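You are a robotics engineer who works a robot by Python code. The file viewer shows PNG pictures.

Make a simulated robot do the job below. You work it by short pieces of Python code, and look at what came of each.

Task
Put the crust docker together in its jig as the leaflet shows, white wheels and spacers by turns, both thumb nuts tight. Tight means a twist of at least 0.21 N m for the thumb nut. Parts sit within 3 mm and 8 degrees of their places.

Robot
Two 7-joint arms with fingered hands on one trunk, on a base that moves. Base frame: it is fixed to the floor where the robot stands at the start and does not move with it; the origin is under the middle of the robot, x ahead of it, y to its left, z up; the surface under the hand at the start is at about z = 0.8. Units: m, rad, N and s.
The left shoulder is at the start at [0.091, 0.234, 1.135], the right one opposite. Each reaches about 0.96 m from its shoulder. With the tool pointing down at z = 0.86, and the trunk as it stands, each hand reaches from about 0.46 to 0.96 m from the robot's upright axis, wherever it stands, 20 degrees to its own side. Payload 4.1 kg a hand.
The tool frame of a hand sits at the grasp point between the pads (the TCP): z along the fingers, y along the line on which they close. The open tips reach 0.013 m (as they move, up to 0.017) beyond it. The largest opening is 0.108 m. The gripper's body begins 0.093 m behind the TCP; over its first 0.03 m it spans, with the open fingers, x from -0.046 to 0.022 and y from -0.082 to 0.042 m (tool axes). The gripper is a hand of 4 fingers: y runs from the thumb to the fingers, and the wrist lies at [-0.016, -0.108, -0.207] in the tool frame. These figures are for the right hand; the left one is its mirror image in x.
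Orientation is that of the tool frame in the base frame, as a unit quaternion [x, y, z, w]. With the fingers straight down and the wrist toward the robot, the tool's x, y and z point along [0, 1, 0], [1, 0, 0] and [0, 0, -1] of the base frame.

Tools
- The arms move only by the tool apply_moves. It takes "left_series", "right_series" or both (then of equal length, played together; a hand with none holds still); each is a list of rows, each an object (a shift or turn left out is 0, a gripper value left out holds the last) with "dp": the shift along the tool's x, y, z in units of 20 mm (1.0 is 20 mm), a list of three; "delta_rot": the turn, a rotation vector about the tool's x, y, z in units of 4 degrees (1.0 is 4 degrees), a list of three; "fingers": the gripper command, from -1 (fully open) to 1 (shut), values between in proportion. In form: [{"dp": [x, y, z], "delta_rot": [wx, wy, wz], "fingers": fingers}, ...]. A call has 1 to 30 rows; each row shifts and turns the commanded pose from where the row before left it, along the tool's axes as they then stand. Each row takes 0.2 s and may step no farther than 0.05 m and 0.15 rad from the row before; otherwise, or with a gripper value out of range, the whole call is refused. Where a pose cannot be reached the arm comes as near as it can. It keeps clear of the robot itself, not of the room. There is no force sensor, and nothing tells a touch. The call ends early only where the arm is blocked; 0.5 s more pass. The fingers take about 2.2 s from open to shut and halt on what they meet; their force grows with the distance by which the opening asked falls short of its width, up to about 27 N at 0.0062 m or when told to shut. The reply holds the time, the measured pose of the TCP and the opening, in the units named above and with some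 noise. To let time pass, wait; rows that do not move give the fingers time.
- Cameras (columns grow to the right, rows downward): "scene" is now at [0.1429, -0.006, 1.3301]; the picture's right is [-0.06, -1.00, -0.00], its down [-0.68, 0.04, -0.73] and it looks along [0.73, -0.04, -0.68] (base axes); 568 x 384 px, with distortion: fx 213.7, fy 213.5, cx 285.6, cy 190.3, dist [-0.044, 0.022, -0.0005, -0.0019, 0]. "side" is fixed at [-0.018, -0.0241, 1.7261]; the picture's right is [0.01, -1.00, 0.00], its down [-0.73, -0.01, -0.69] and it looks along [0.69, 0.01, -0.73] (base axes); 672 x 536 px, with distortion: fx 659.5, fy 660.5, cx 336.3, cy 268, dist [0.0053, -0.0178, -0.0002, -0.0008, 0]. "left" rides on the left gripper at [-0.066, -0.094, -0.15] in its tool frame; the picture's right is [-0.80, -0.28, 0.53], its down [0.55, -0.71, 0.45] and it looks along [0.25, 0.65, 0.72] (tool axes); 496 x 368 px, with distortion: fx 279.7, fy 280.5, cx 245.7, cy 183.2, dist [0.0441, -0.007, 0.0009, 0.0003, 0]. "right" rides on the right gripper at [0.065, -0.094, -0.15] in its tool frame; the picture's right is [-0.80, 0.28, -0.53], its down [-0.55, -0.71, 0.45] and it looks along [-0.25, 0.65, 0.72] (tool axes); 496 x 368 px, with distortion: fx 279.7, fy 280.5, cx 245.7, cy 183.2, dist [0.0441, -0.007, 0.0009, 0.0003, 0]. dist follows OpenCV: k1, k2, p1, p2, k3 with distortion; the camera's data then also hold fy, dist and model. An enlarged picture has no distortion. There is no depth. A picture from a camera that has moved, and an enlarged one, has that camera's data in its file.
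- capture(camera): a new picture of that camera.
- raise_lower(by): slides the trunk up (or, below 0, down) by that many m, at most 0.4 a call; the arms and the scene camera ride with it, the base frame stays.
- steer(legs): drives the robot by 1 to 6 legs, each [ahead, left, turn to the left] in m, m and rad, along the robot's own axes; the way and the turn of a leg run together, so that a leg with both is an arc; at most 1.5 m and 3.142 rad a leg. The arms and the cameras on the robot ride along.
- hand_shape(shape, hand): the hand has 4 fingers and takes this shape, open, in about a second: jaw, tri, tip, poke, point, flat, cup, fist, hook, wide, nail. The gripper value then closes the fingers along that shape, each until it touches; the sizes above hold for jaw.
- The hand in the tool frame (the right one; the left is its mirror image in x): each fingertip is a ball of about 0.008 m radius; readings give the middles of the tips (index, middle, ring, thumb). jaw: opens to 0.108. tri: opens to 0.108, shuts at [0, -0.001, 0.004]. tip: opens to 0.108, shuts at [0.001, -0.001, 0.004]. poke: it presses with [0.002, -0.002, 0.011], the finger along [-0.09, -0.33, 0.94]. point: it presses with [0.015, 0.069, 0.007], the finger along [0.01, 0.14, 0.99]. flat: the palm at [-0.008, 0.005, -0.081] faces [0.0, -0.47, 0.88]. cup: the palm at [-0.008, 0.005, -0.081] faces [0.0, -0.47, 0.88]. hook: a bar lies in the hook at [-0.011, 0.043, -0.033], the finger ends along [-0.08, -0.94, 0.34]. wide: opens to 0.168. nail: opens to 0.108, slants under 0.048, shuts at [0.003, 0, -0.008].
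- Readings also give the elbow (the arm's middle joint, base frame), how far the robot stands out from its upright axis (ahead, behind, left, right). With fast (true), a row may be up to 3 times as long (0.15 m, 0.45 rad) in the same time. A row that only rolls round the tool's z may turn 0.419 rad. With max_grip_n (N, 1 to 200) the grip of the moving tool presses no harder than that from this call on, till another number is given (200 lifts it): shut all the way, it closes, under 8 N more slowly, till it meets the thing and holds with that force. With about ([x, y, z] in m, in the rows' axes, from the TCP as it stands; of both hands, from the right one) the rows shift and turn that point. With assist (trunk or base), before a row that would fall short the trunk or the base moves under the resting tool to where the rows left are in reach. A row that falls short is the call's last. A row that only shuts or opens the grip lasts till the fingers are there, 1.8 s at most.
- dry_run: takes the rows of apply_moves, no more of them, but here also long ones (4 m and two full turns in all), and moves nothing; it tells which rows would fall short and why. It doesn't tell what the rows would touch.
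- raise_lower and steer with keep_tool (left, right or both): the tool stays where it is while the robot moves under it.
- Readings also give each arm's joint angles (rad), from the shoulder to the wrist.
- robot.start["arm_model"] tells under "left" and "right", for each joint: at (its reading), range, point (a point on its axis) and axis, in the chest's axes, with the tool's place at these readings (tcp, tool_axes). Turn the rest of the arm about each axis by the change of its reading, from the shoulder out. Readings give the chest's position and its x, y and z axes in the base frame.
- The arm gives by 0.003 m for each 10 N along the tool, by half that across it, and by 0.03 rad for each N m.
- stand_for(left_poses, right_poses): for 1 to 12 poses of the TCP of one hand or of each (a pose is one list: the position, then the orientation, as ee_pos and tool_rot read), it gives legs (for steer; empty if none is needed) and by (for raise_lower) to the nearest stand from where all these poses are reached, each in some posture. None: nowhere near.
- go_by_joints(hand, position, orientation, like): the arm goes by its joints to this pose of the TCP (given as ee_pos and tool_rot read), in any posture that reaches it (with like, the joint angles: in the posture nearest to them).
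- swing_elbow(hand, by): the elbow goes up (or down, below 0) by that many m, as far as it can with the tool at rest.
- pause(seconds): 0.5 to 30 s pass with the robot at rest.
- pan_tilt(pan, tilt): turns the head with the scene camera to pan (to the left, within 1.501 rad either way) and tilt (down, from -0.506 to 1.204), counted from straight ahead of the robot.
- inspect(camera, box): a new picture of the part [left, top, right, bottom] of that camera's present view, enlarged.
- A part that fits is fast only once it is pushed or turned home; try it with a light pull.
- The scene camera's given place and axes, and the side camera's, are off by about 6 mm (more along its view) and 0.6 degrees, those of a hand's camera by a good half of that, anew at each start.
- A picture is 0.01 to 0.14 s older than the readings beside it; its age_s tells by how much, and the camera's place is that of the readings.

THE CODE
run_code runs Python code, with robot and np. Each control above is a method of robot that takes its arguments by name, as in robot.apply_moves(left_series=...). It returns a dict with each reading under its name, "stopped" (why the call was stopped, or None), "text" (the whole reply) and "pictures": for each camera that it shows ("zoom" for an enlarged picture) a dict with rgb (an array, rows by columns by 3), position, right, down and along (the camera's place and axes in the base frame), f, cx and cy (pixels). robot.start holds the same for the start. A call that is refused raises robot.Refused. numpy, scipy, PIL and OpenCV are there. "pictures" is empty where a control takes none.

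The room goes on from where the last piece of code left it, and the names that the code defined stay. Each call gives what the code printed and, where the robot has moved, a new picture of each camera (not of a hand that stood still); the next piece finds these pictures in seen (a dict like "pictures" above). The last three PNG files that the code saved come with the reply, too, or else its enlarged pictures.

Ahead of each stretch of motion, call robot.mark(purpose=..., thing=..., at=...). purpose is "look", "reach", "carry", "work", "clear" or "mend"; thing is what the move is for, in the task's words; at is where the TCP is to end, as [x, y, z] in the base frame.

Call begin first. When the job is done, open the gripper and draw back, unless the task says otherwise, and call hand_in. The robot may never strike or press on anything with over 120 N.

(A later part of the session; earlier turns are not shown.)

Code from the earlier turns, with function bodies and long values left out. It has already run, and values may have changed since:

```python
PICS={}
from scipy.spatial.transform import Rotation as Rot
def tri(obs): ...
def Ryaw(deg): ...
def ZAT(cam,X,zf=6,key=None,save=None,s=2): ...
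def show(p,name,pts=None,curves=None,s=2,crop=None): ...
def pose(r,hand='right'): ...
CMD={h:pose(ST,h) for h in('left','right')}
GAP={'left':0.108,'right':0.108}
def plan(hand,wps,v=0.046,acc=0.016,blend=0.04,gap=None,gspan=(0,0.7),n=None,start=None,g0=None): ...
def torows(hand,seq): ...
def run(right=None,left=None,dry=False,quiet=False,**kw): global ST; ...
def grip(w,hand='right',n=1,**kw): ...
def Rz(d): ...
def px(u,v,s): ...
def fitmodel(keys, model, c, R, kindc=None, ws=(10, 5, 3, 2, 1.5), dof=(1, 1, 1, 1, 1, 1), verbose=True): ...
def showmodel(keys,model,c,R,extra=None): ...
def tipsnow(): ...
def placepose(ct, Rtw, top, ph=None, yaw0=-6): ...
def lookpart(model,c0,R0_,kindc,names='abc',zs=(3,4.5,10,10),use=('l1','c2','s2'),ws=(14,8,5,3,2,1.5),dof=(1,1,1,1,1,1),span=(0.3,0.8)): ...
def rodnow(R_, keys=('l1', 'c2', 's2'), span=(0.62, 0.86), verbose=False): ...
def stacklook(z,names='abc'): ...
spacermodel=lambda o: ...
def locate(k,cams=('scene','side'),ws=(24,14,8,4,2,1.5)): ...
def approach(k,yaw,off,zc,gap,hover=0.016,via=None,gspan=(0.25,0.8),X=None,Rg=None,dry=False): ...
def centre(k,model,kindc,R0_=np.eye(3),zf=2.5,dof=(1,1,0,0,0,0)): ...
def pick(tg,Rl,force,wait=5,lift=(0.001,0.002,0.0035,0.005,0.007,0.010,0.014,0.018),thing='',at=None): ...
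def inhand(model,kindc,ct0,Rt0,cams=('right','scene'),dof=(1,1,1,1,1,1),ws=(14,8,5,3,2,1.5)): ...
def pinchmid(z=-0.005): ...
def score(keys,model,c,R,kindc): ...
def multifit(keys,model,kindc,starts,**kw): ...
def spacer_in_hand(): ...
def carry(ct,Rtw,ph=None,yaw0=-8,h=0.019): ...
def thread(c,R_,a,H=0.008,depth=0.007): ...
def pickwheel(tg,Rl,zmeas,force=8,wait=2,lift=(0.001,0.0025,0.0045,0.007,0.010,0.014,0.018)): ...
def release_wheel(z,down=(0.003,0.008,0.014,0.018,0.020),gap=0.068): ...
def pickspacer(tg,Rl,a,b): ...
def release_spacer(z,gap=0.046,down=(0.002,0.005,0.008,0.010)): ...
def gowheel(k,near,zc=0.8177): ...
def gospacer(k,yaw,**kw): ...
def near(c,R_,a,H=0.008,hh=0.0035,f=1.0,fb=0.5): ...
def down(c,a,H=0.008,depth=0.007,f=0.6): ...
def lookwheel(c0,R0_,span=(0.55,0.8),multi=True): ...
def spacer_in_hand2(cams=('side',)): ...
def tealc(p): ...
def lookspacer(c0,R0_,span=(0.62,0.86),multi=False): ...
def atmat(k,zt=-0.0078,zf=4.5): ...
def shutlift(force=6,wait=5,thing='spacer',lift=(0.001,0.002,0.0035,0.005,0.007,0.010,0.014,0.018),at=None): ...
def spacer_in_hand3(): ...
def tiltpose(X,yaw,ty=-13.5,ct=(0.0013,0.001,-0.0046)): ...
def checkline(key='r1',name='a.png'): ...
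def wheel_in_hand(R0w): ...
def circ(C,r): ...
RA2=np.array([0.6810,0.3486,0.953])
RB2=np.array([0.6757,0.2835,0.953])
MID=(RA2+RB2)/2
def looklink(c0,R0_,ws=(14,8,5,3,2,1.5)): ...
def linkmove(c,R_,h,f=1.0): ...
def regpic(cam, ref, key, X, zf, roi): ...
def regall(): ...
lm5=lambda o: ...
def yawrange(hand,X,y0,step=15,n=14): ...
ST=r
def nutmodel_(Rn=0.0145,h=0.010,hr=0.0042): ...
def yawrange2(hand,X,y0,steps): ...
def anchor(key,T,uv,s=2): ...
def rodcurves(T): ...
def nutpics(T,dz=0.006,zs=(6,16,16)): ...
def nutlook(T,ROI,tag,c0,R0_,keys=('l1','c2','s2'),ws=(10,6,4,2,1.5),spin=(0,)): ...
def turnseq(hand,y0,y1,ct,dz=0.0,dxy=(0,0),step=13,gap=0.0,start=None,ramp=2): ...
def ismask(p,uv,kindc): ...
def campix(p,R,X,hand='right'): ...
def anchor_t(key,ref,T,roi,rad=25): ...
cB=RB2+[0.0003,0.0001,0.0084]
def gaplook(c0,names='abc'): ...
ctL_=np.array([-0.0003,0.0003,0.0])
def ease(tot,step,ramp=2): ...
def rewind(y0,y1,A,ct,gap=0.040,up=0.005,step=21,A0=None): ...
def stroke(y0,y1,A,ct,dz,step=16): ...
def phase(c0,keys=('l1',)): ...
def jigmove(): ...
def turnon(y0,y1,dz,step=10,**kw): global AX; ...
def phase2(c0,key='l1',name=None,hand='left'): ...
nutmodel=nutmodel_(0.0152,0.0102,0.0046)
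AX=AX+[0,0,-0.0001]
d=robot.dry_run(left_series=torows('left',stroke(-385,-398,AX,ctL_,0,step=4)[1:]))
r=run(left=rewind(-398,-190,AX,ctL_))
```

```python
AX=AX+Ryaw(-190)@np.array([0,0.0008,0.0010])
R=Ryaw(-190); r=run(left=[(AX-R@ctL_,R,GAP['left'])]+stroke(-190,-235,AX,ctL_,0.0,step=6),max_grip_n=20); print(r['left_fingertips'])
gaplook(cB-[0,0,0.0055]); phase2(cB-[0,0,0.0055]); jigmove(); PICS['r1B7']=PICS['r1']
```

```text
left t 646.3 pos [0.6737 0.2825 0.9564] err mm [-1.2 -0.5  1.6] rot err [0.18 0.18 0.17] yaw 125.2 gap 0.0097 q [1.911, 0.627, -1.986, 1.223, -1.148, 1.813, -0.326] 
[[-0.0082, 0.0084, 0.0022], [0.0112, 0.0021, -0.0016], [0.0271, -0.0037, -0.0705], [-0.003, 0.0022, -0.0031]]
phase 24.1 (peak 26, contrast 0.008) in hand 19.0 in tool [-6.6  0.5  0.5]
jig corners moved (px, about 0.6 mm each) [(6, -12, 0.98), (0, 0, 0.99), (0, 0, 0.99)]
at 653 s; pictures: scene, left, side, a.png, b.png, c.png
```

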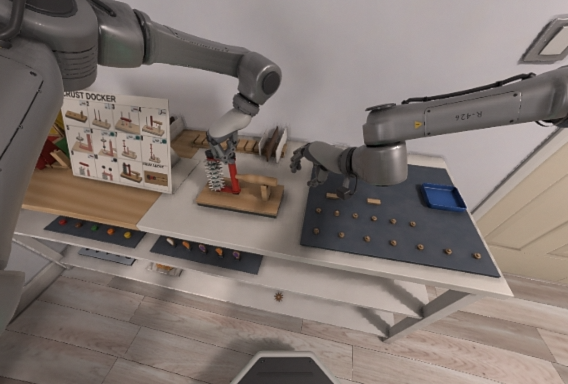

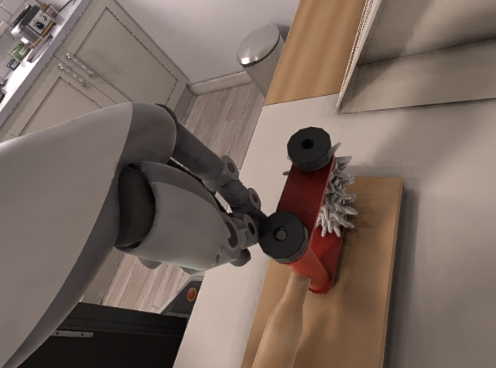

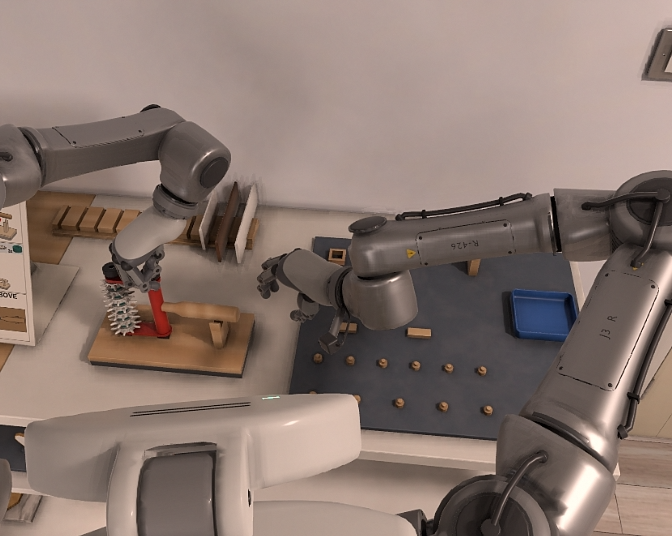

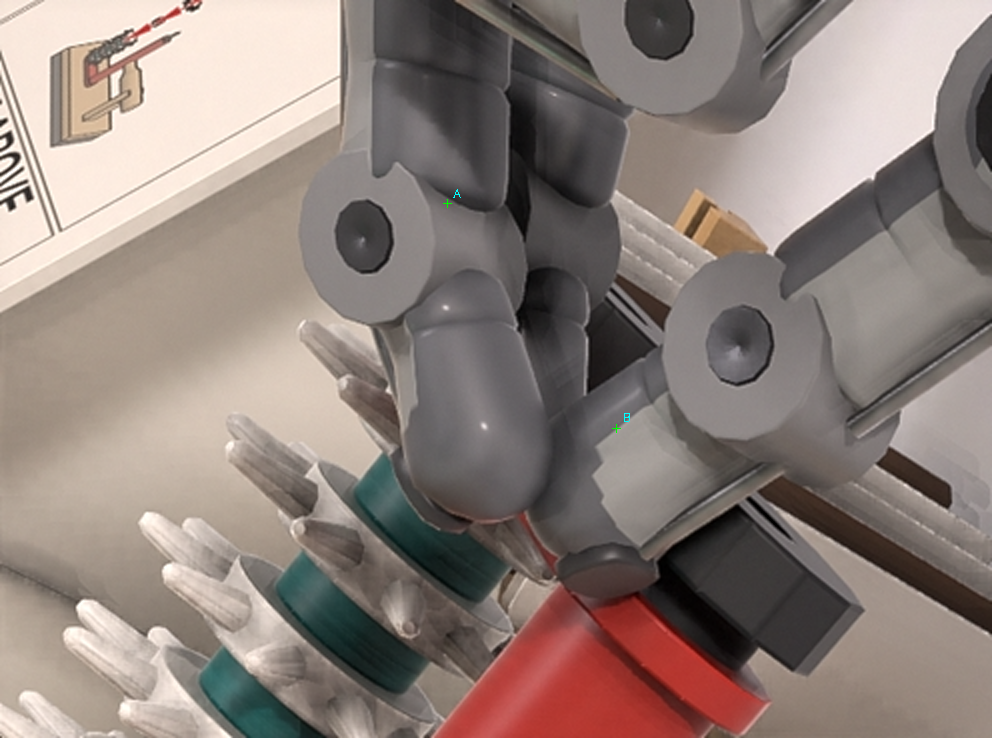

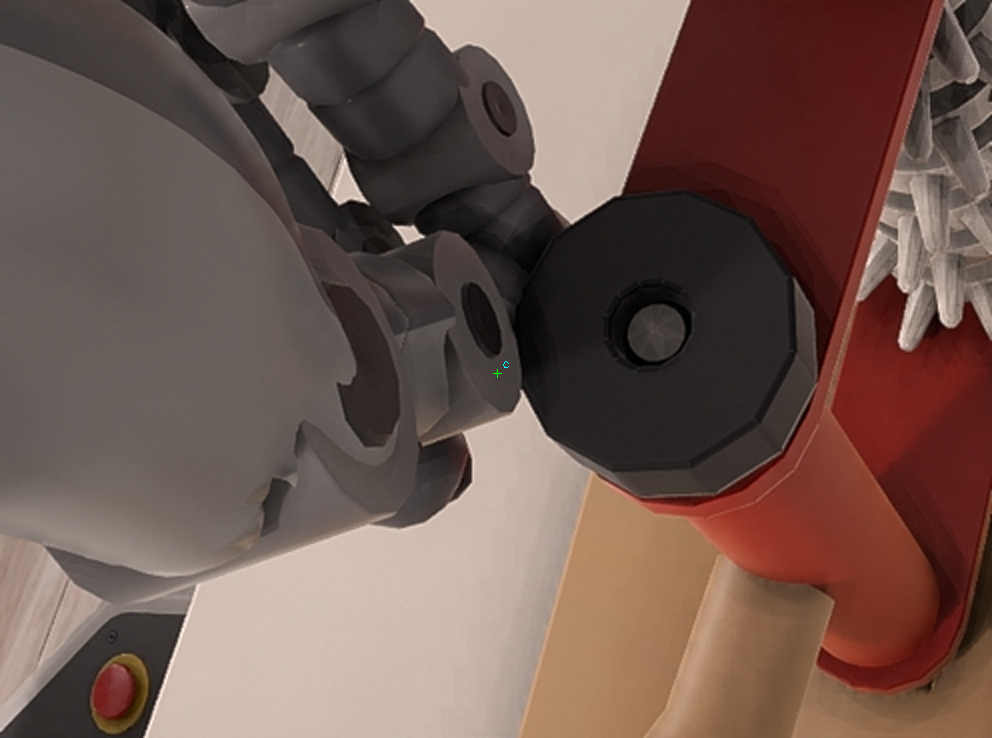

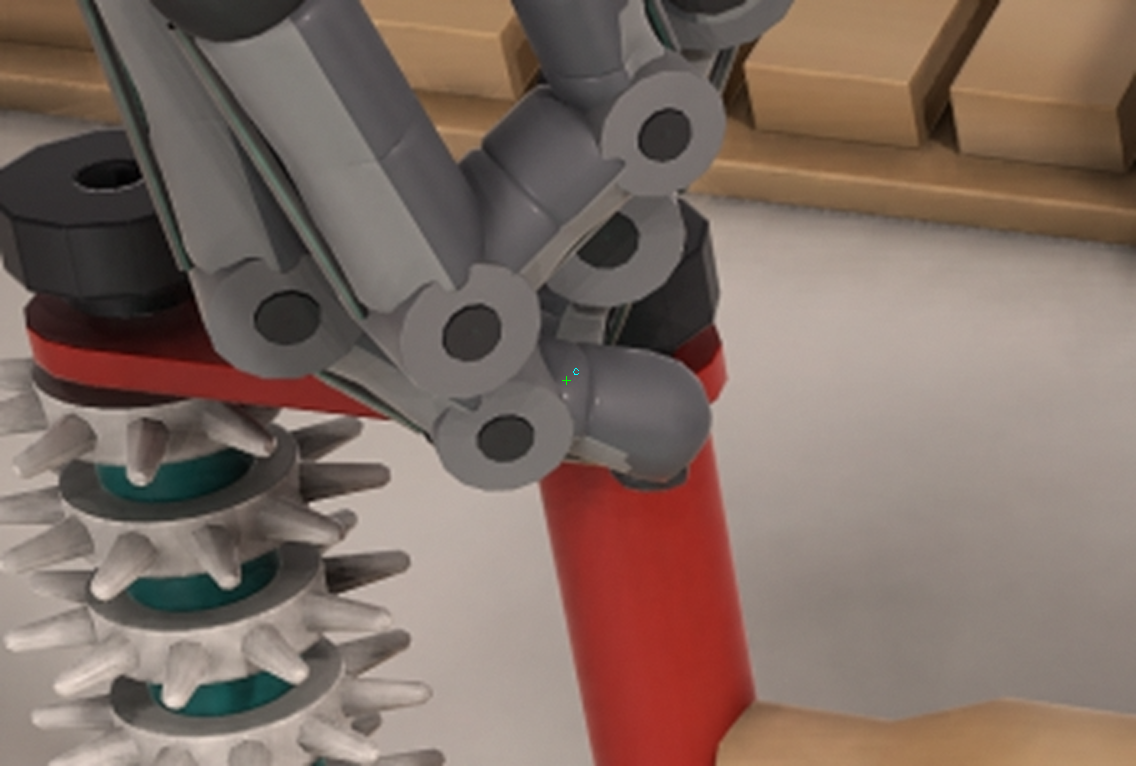

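```python
Xm=MID*[1,1,0]+[0.01,-0.02,0.885]
ZAT('right',[Xm],2.0,'t1','a.png'); ZAT('side',[Xm],4,'t2','b.png'); ZAT('scene',[Xm],4.5,'t3','c.png')
```

```text
at 661 s; pictures: a.png, b.png, c.png
```

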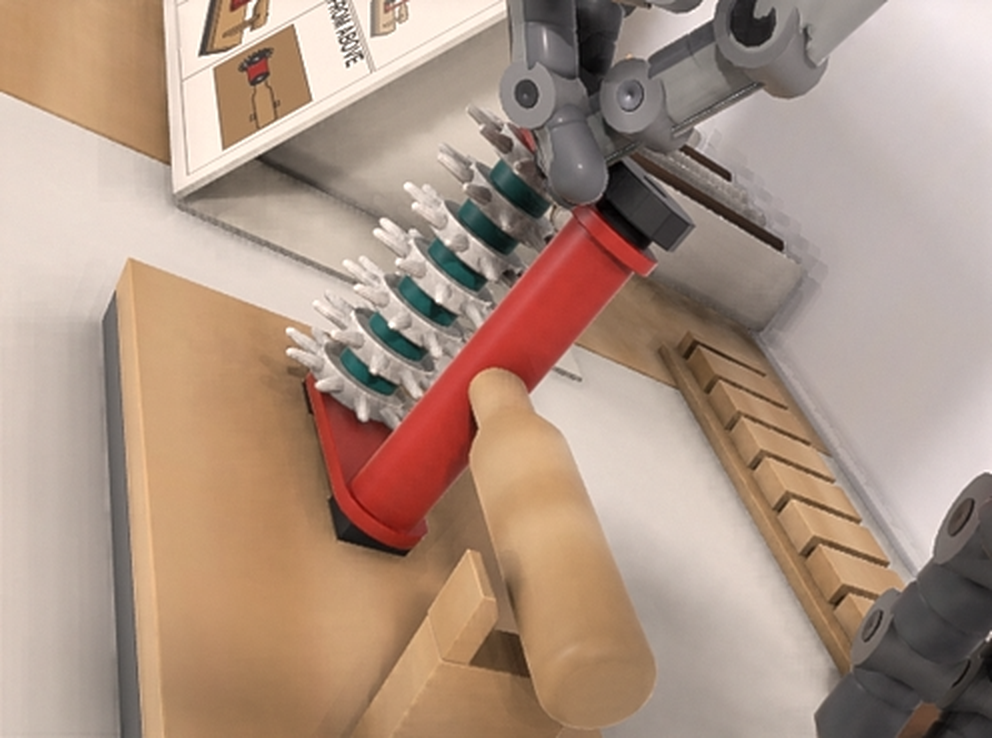

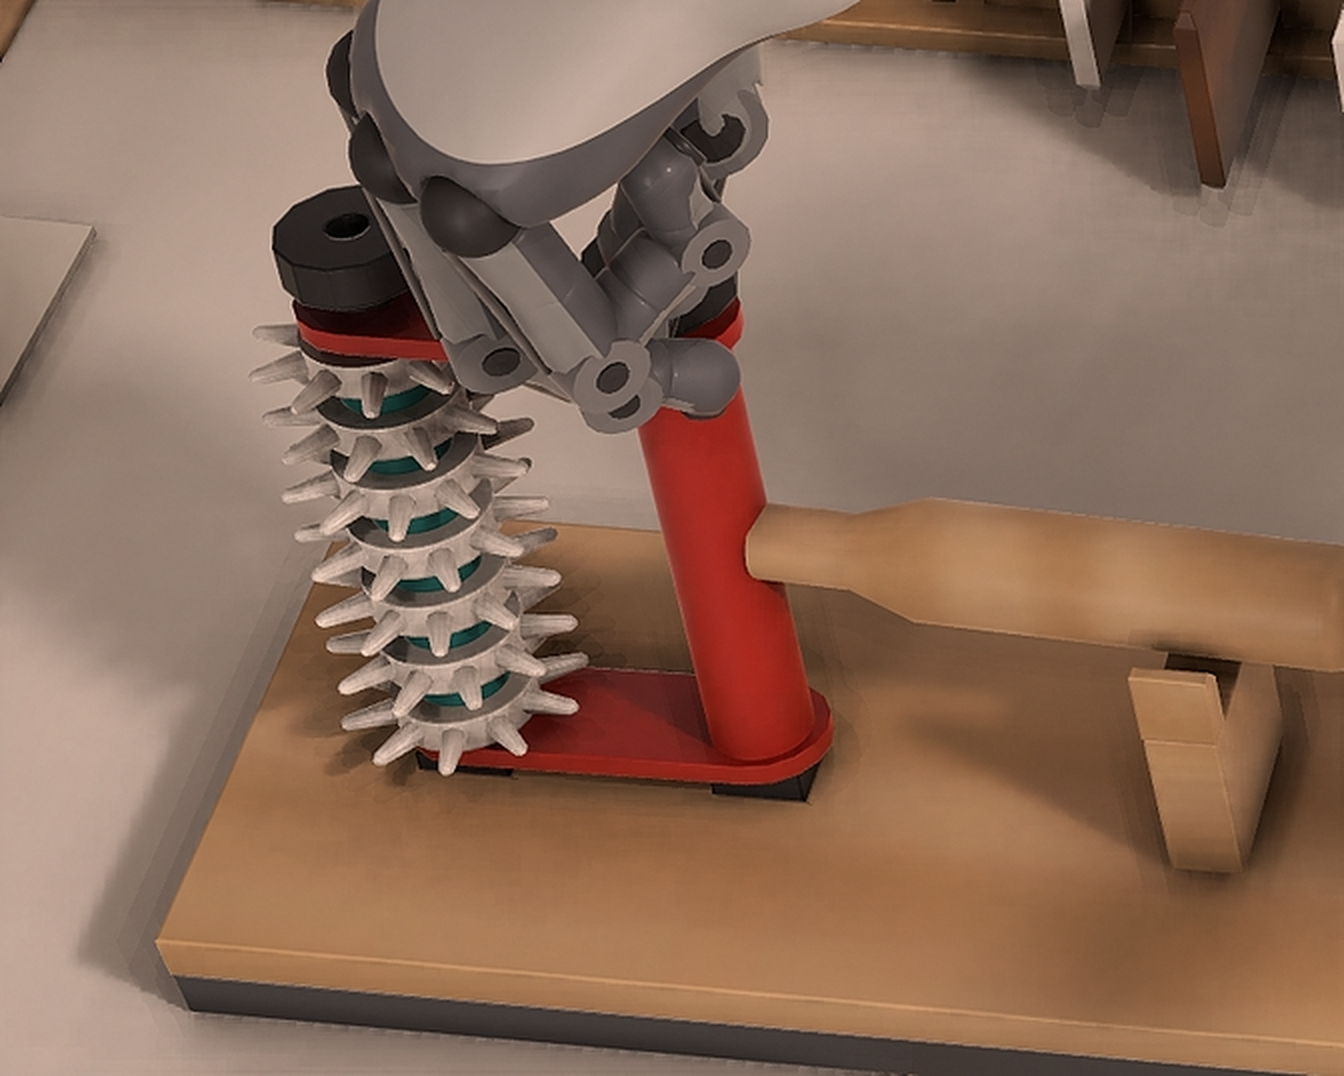

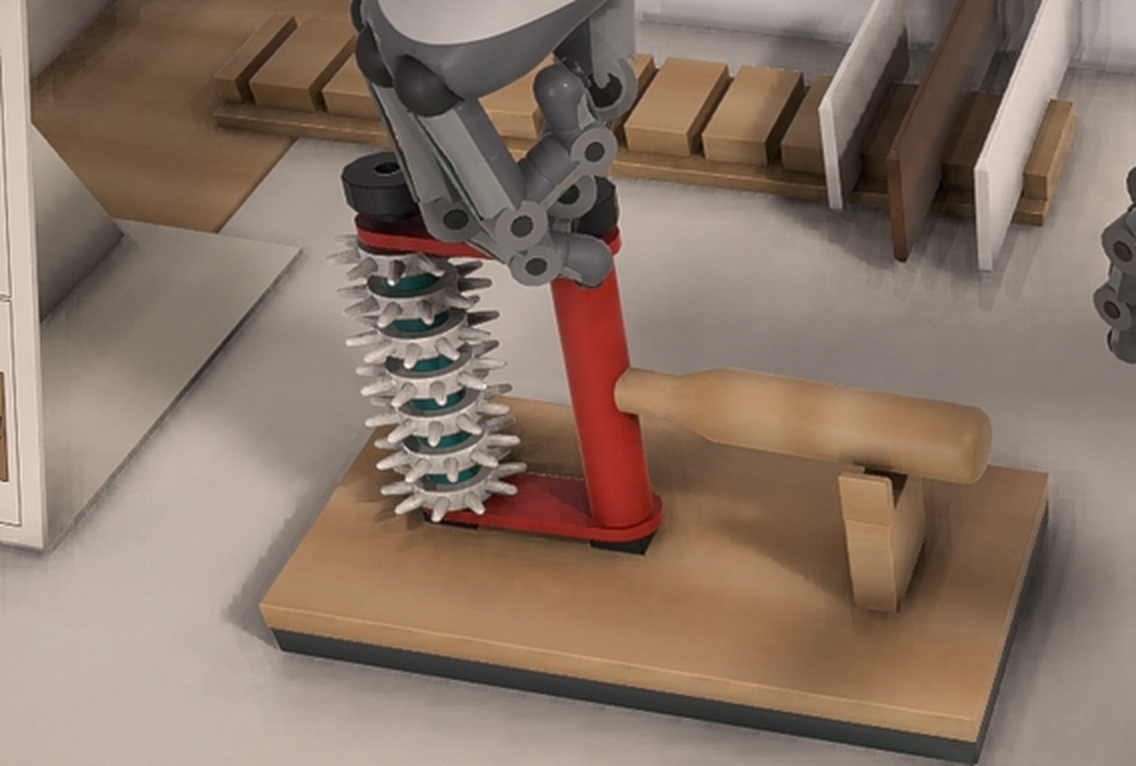

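```python
robot.mark(purpose='mend',thing='crust docker',at=[0.64,0.283,0.958])
p0,Rc0=CMD['left']
r=run(left=[(p0+[-d,0,0.0],Rc0,0.0) for d in(0.002,0.005,0.009,0.013,0.017,0.021,0.025,0.029,0.032,0.034)]); print(r['left_fingertips'])
Xm=MID*[1,1,0]+[0.0,-0.02,0.885]
ZAT('right',[Xm],2.0,'t1','a.png'); ZAT('side',[Xm],4,'t2','b.png'); ZAT('scene',[Xm],4.5,'t3','c.png'); jigmove()
```

```text
left t 664.7 pos [0.6405 0.2828 0.9559] err mm [-0.4 -0.2  1.1] rot err [0.   0.   0.17] yaw 125.2 gap 0.0 q [1.936, 0.681, -1.995, 1.382, -1.127, 1.772, -0.23] 
[[-0.0099, 0.008, 0.0047], [0.0106, -0.0062, -0.0014], [0.0276, -0.0046, -0.0696], [-0.0037, 0.0074, -0.0006]]
jig corners moved (px, about 0.6 mm each) [(4, -7, 0.97), (0, 0, 1.0), (0, 0, 0.99)]
at 665 s; pictures: scene, left, side, a.png, b.png, c.png
```

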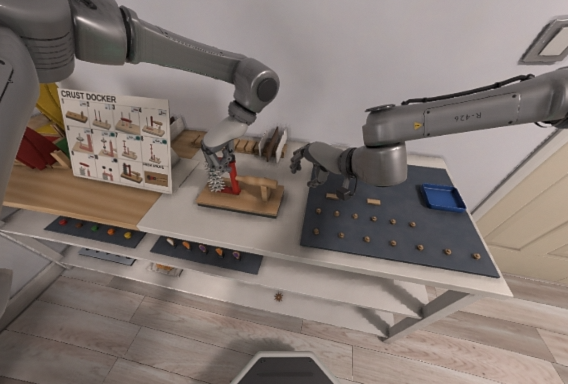

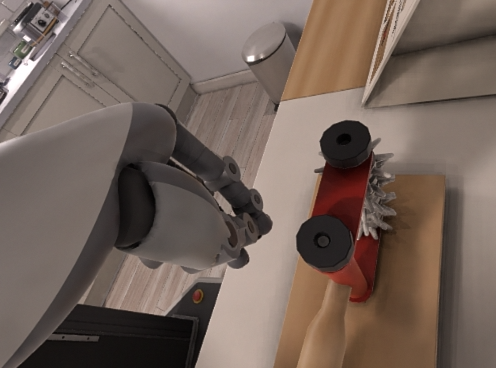

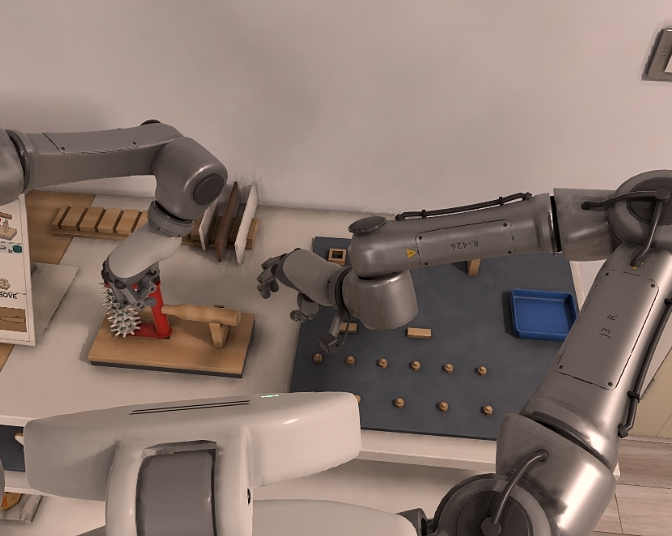

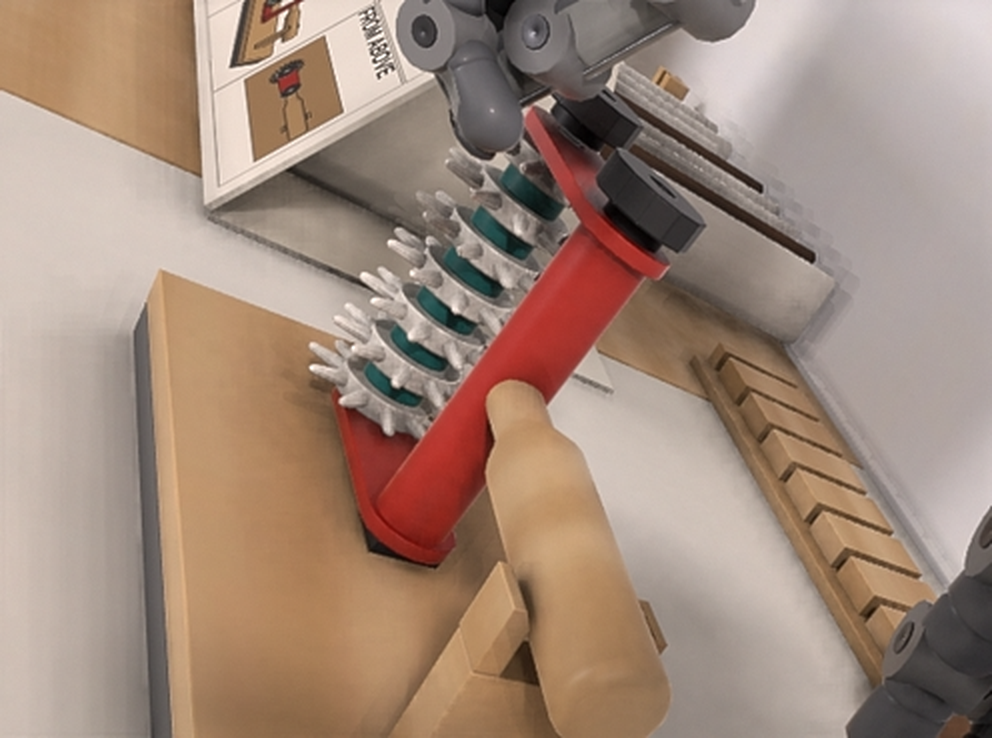

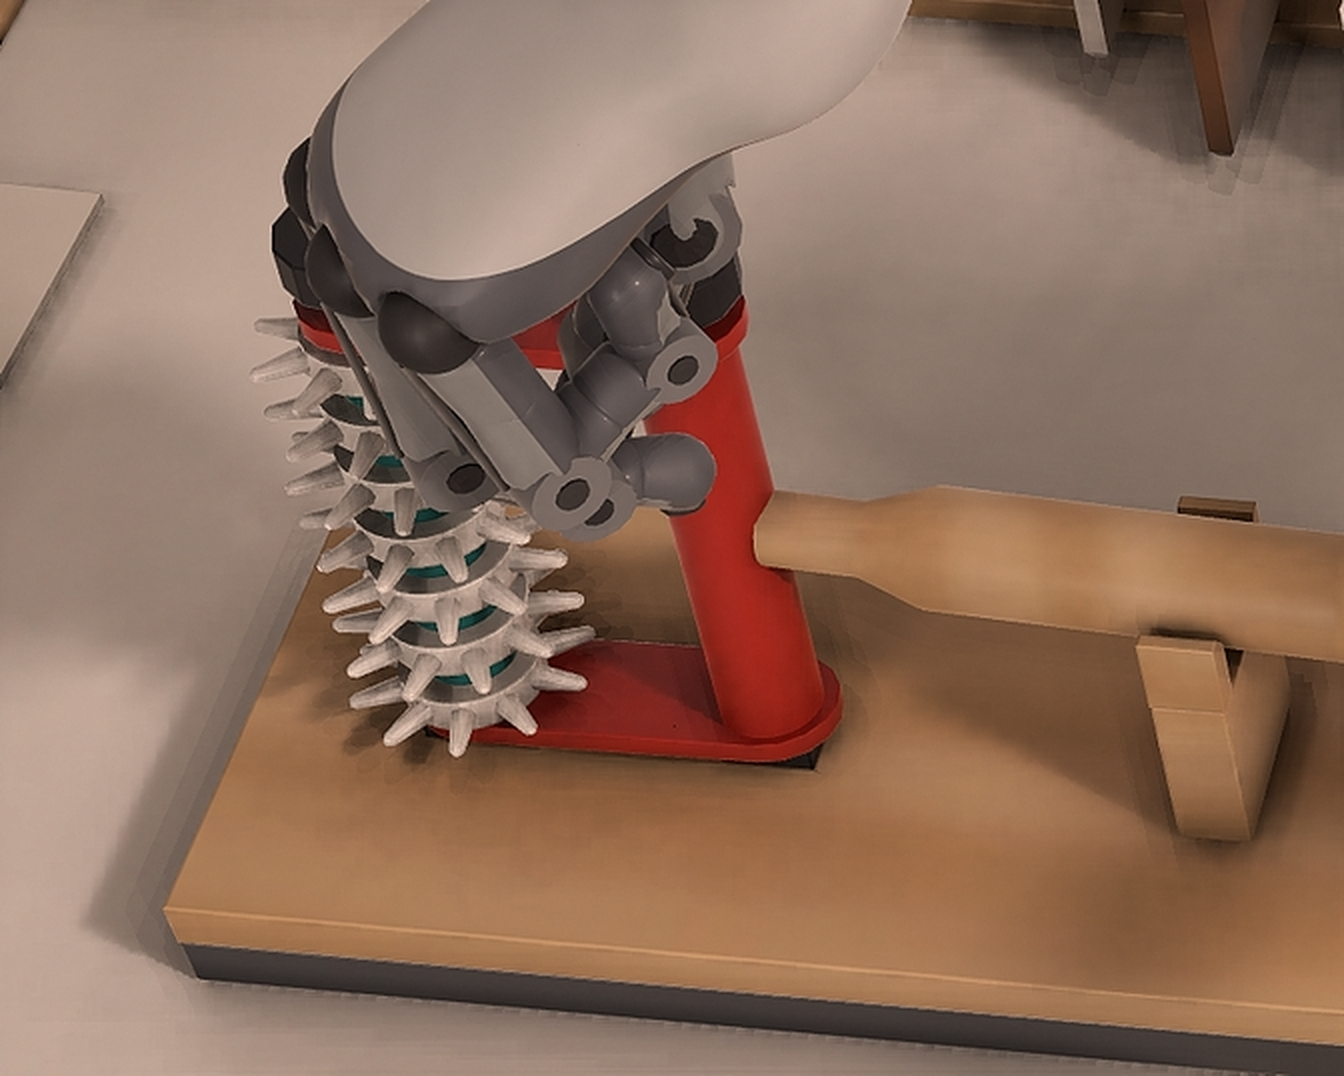

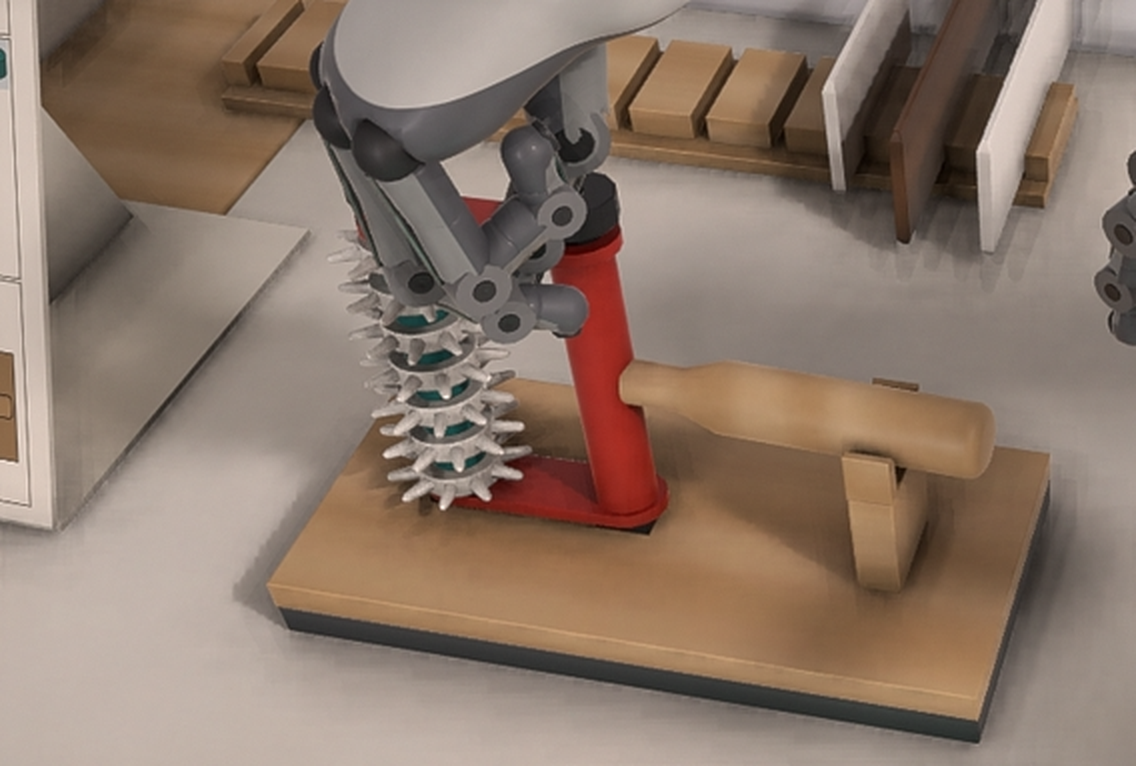

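```python
g=RB2+[0.014,0,0.004]
ZAT('left',[g+[0,0.03,0]],2.4,'l1'); ZAT('right',[g+[0,0.03,0]],4,'r1'); ZAT('scene',[g],10,'c2')
show(PICS['l1'],'a.png',{'g':g}); show(PICS['r1'],'b.png',{'g':g}); show(PICS['c2'],'c.png',{'g':g})
```

```text
at 665 s; pictures: a.png, b.png, c.png
```

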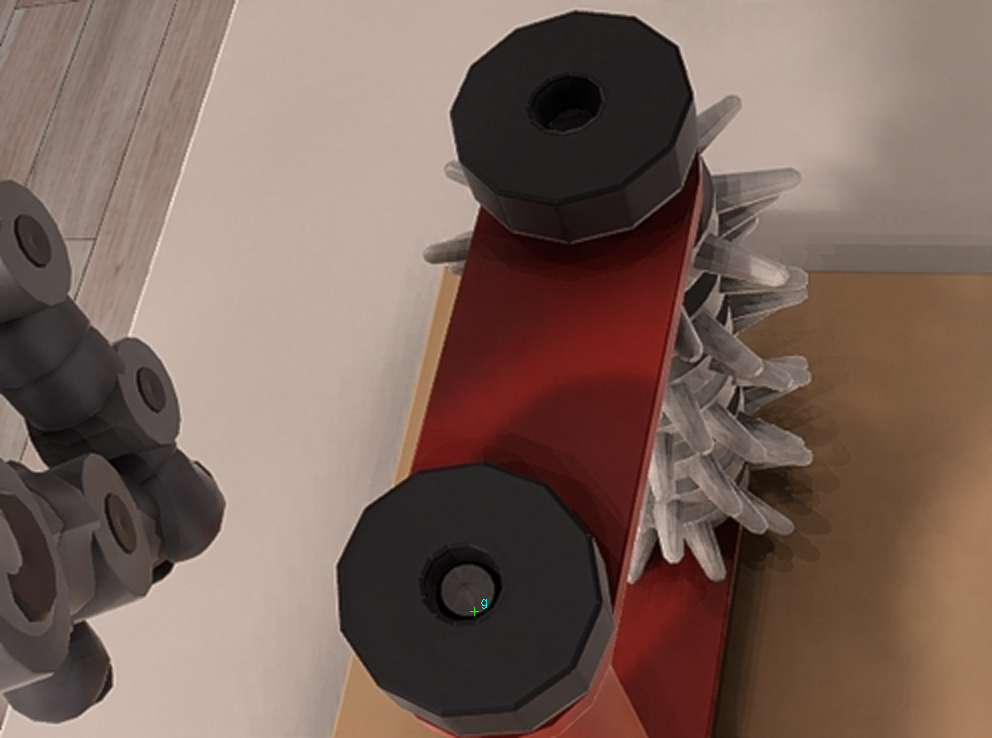

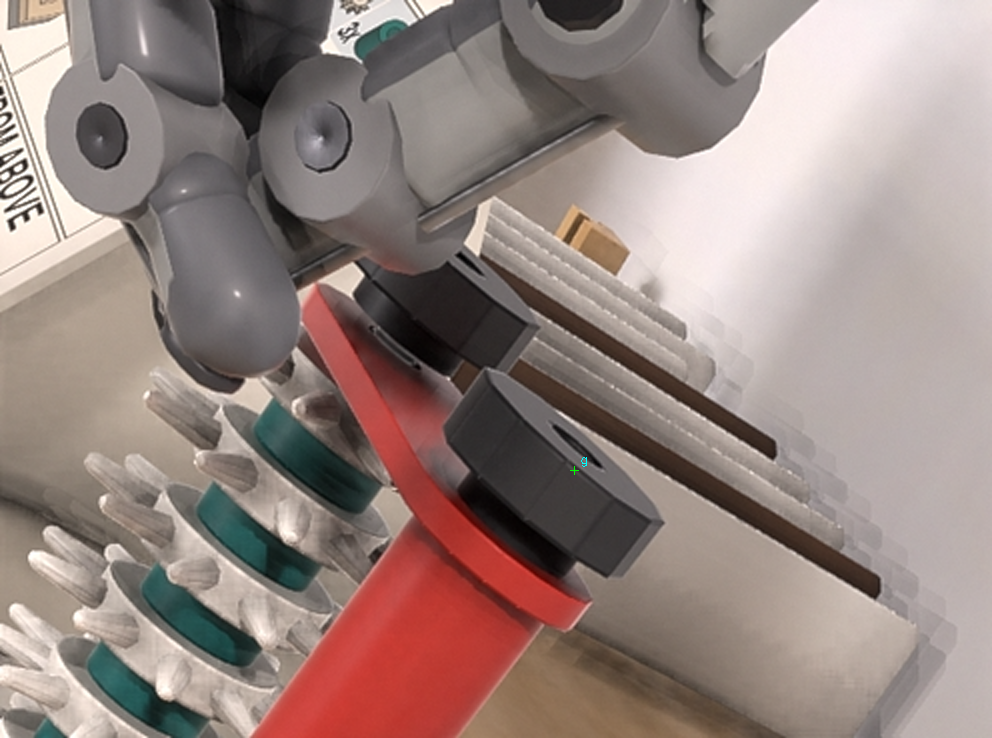

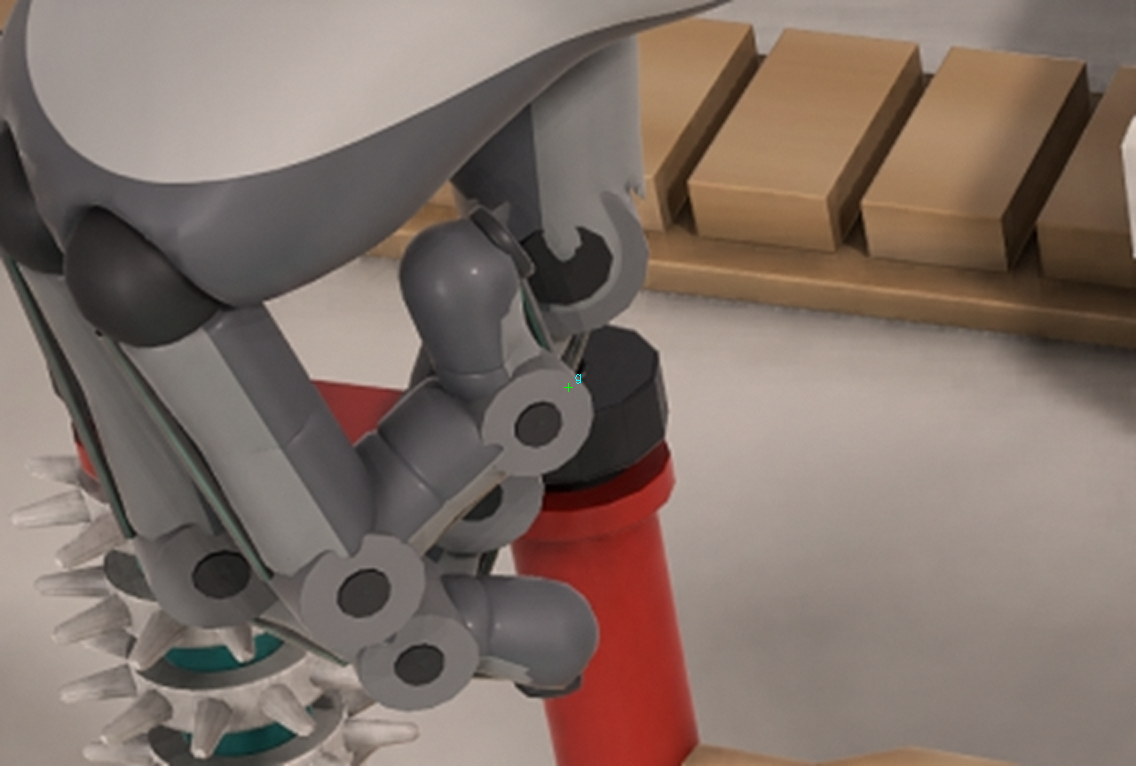

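```python
nB=tri([(PICS['l1'],px(461,585,2)),(PICS['r1'],px(578,445,2))]); nA=tri([(PICS['l1'],px(566,102,2)),(PICS['r1'],px(465,262,2))])
print('B',nB,((nB-RB2)*1000).round(1),'A',nA,((nA-RA2)*1000).round(1))
Rtilt=Rot.from_euler('y',6,degrees=True).as_matrix()
c,R_=multifit(['l1','r1'],nutmodel,'dark',[(nB,Rtilt@Rz(a)) for a in(0,7,15,22)],ws=(6,4,3,2,1.5)); print(c,R_[:,2].round(3),np.degrees(np.arctan2(R_[1,0],R_[0,0]))%30)
showmodel(['l1','r1'],nutmodel,c,R_)
```

```text
B [0.6891 0.2854 0.9599] [13.4  1.9  6.9] A [0.6955 0.3486 0.9606] [14.5 -0.   7.6]
score 64.0
[0.6887 0.2861 0.9589] [0.126 0.074 0.989] 27.787220424065847
at 665 s; pictures: a.png, b.png
```

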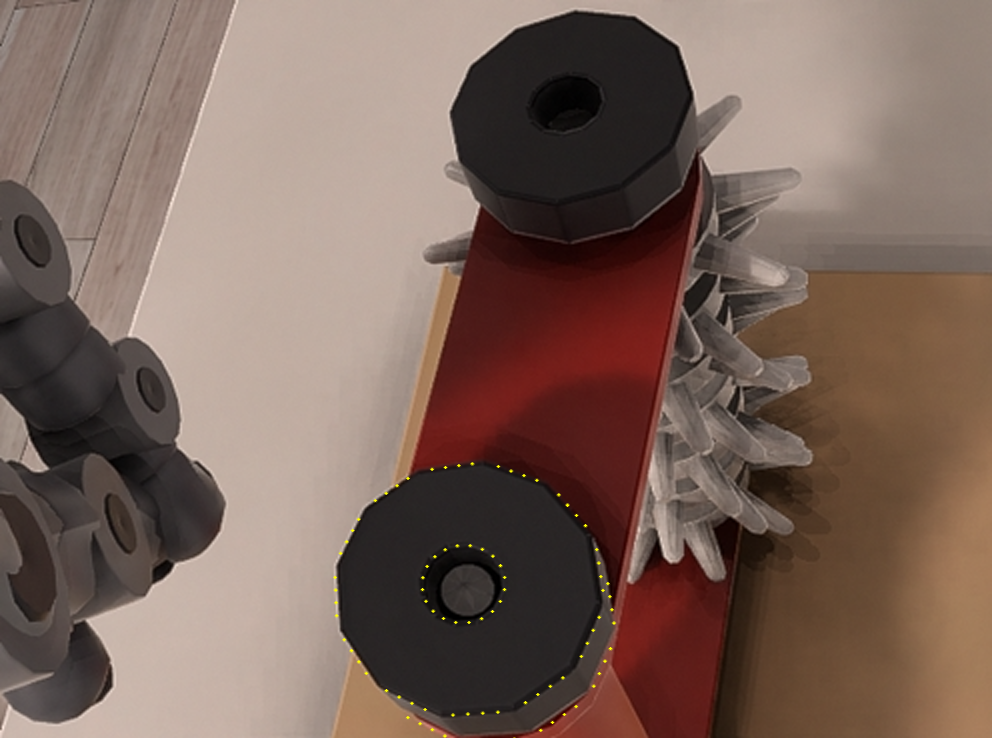

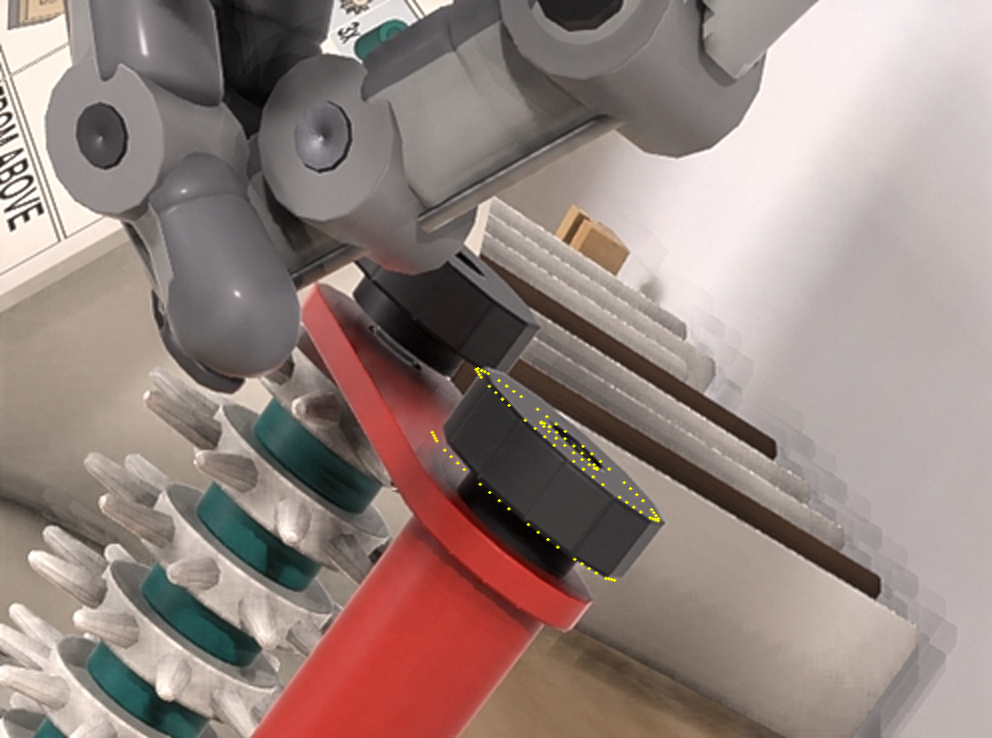

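```python
nB=np.array([0.689,0.2857,0.9594])
robot.mark(purpose='mend',thing='crust docker',at=[float(v) for v in nB])
Rt=Rot.from_euler('y',5,degrees=True).as_matrix()@Ryaw(-182); ax=-Rt[:,2]
q=nB-Rt@np.array([0.0003,0.0005,0.0])-np.array([-0.0009,-0.001,0.0016])
p0,Rc0=CMD['left']
s1=plan('left',[(p0+[0,0,0.034],Ryaw(-225),0.015),(q+ax*0.032,Rt,0.012),(q,Rt)],v=0.014,acc=0.006,gap=0.045,gspan=(0.02,0.4))
print(len(s1)); print(np.array([[*s[0],s[2]] for s in s1]).round(4))
d=robot.dry_run(left_series=torows('left',s1)); print(d['text'][:200])
```

```text
27
[[0.6409 0.283  0.9569 0.002 ]
 [0.6409 0.283  0.9625 0.0064]
 [0.6409 0.283  0.9705 0.0108]
 [0.6413 0.283  0.9783 0.0152]
 [0.6442 0.2833 0.9846 0.0196]
 [0.6465 0.2834 0.9866 0.0239]
 [0.6481 0.2836 0.9875 0.0283]
 [0.6499 0.2837 0.9882 0.0327]
 [0.6521 0.2839 0.9887 0.0371]
 [0.6545 0.284  0.989  0.0415]
 [0.6574 0.2843 0.9891 0.045 ]
 [0.6602 0.2845 0.9891 0.045 ]
 [0.6631 0.2847 0.9892 0.045 ]
 [0.666  0.2849 0.9892 0.045 ]
 [0.6688 0.2851 0.9892 0.045 ]
 [0.6717 0.2853 0.9893 0.045 ]
 [0.6746 0.2856 0.9893 0.045 ]
 [0.6774 0.2858 0.9894 0.045 ]
 [0.6803 0.286  0.9894 0.045 ]
 [0.683  0.2862 0.9894 0.045 ]
 [0.6853 0.2864 0.9891 0.045 ]
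 [0.6871 0.2865 0.9885 0.045 ]
 [0.6886 0.2866 0.9877 0.045 ]
 [0.6922 0.287  0.9808 0.045 ]
 [0.6913 0.287  0.9685 0.045 ]
 [0.6907 0.287  0.9608 0.045 ]
 [0.6904 0.287  0.9578 0.045 ]]
every row is in reach
left fingertips at the last pose, as now bent (base frame): [[0.682, 0.298, 0.956], [0.696, 0.276, 0.961], [0.7, 0.26, 1.029], [0.683, 0.291, 0.961]]
at 665 s; pictures: scene, side
```

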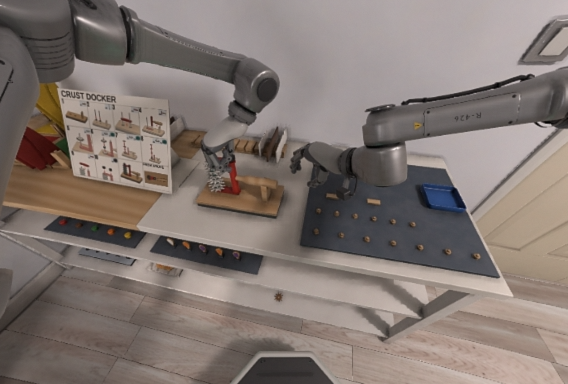

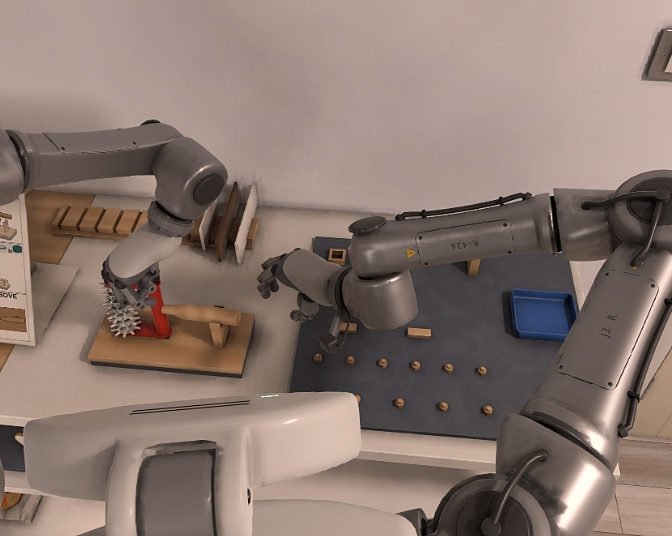

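```python
s1=plan('left',[(p0+[0,0,0.034],Ryaw(-228),0.015),(q+ax*0.032,Rt,0.008),(q+ax*0.02,Rt)],v=0.032,acc=0.010,gap=0.045,gspan=(0.0,0.35)); print(len(s1))
r=run(left=s1); print(r['left_fingertips']); pm,Rm=pose(ST,'left')
ZAT('left',[nB],3,'l1'); ZAT('right',[nB],4,'r1')
c,R2=fitmodel(['l1'],nutmodel,nB,R_,'dark',ws=(14,8,5,3,2,1.5),dof=(1,1,0,0,0,0)); print('in tool by hand cam',(Rm.T@(c-pm)*1000).round(1),'by FK',(Rm.T@(nB-pm)*1000).round(1))
showmodel(['l1','r1'],nutmodel,c,R2)
```

```text
14
left t 668.4 pos [0.6908 0.2857 0.9799] err mm [-1.4 -1.3  2.2] rot err [ 0.01 -0.22  0.13] yaw 178.1 gap 0.0432 q [1.834, 0.559, -2.161, 0.803, -0.586, 1.995, 0.211] 
[[-0.0084, 0.0301, 0.004], [0.0082, 0.0301, 0.004], [0.0275, -0.0066, -0.0595], [0.0035, -0.0307, 0.0027]]
c [0.6879 0.2854 0.9594] n [('left', 67)] med res 0.42
in tool by hand cam [ 0.4  1.1 20.7] by FK [ 0.   0.1 20.6]
at 668 s; pictures: scene, left, side, a.png, b.png
```

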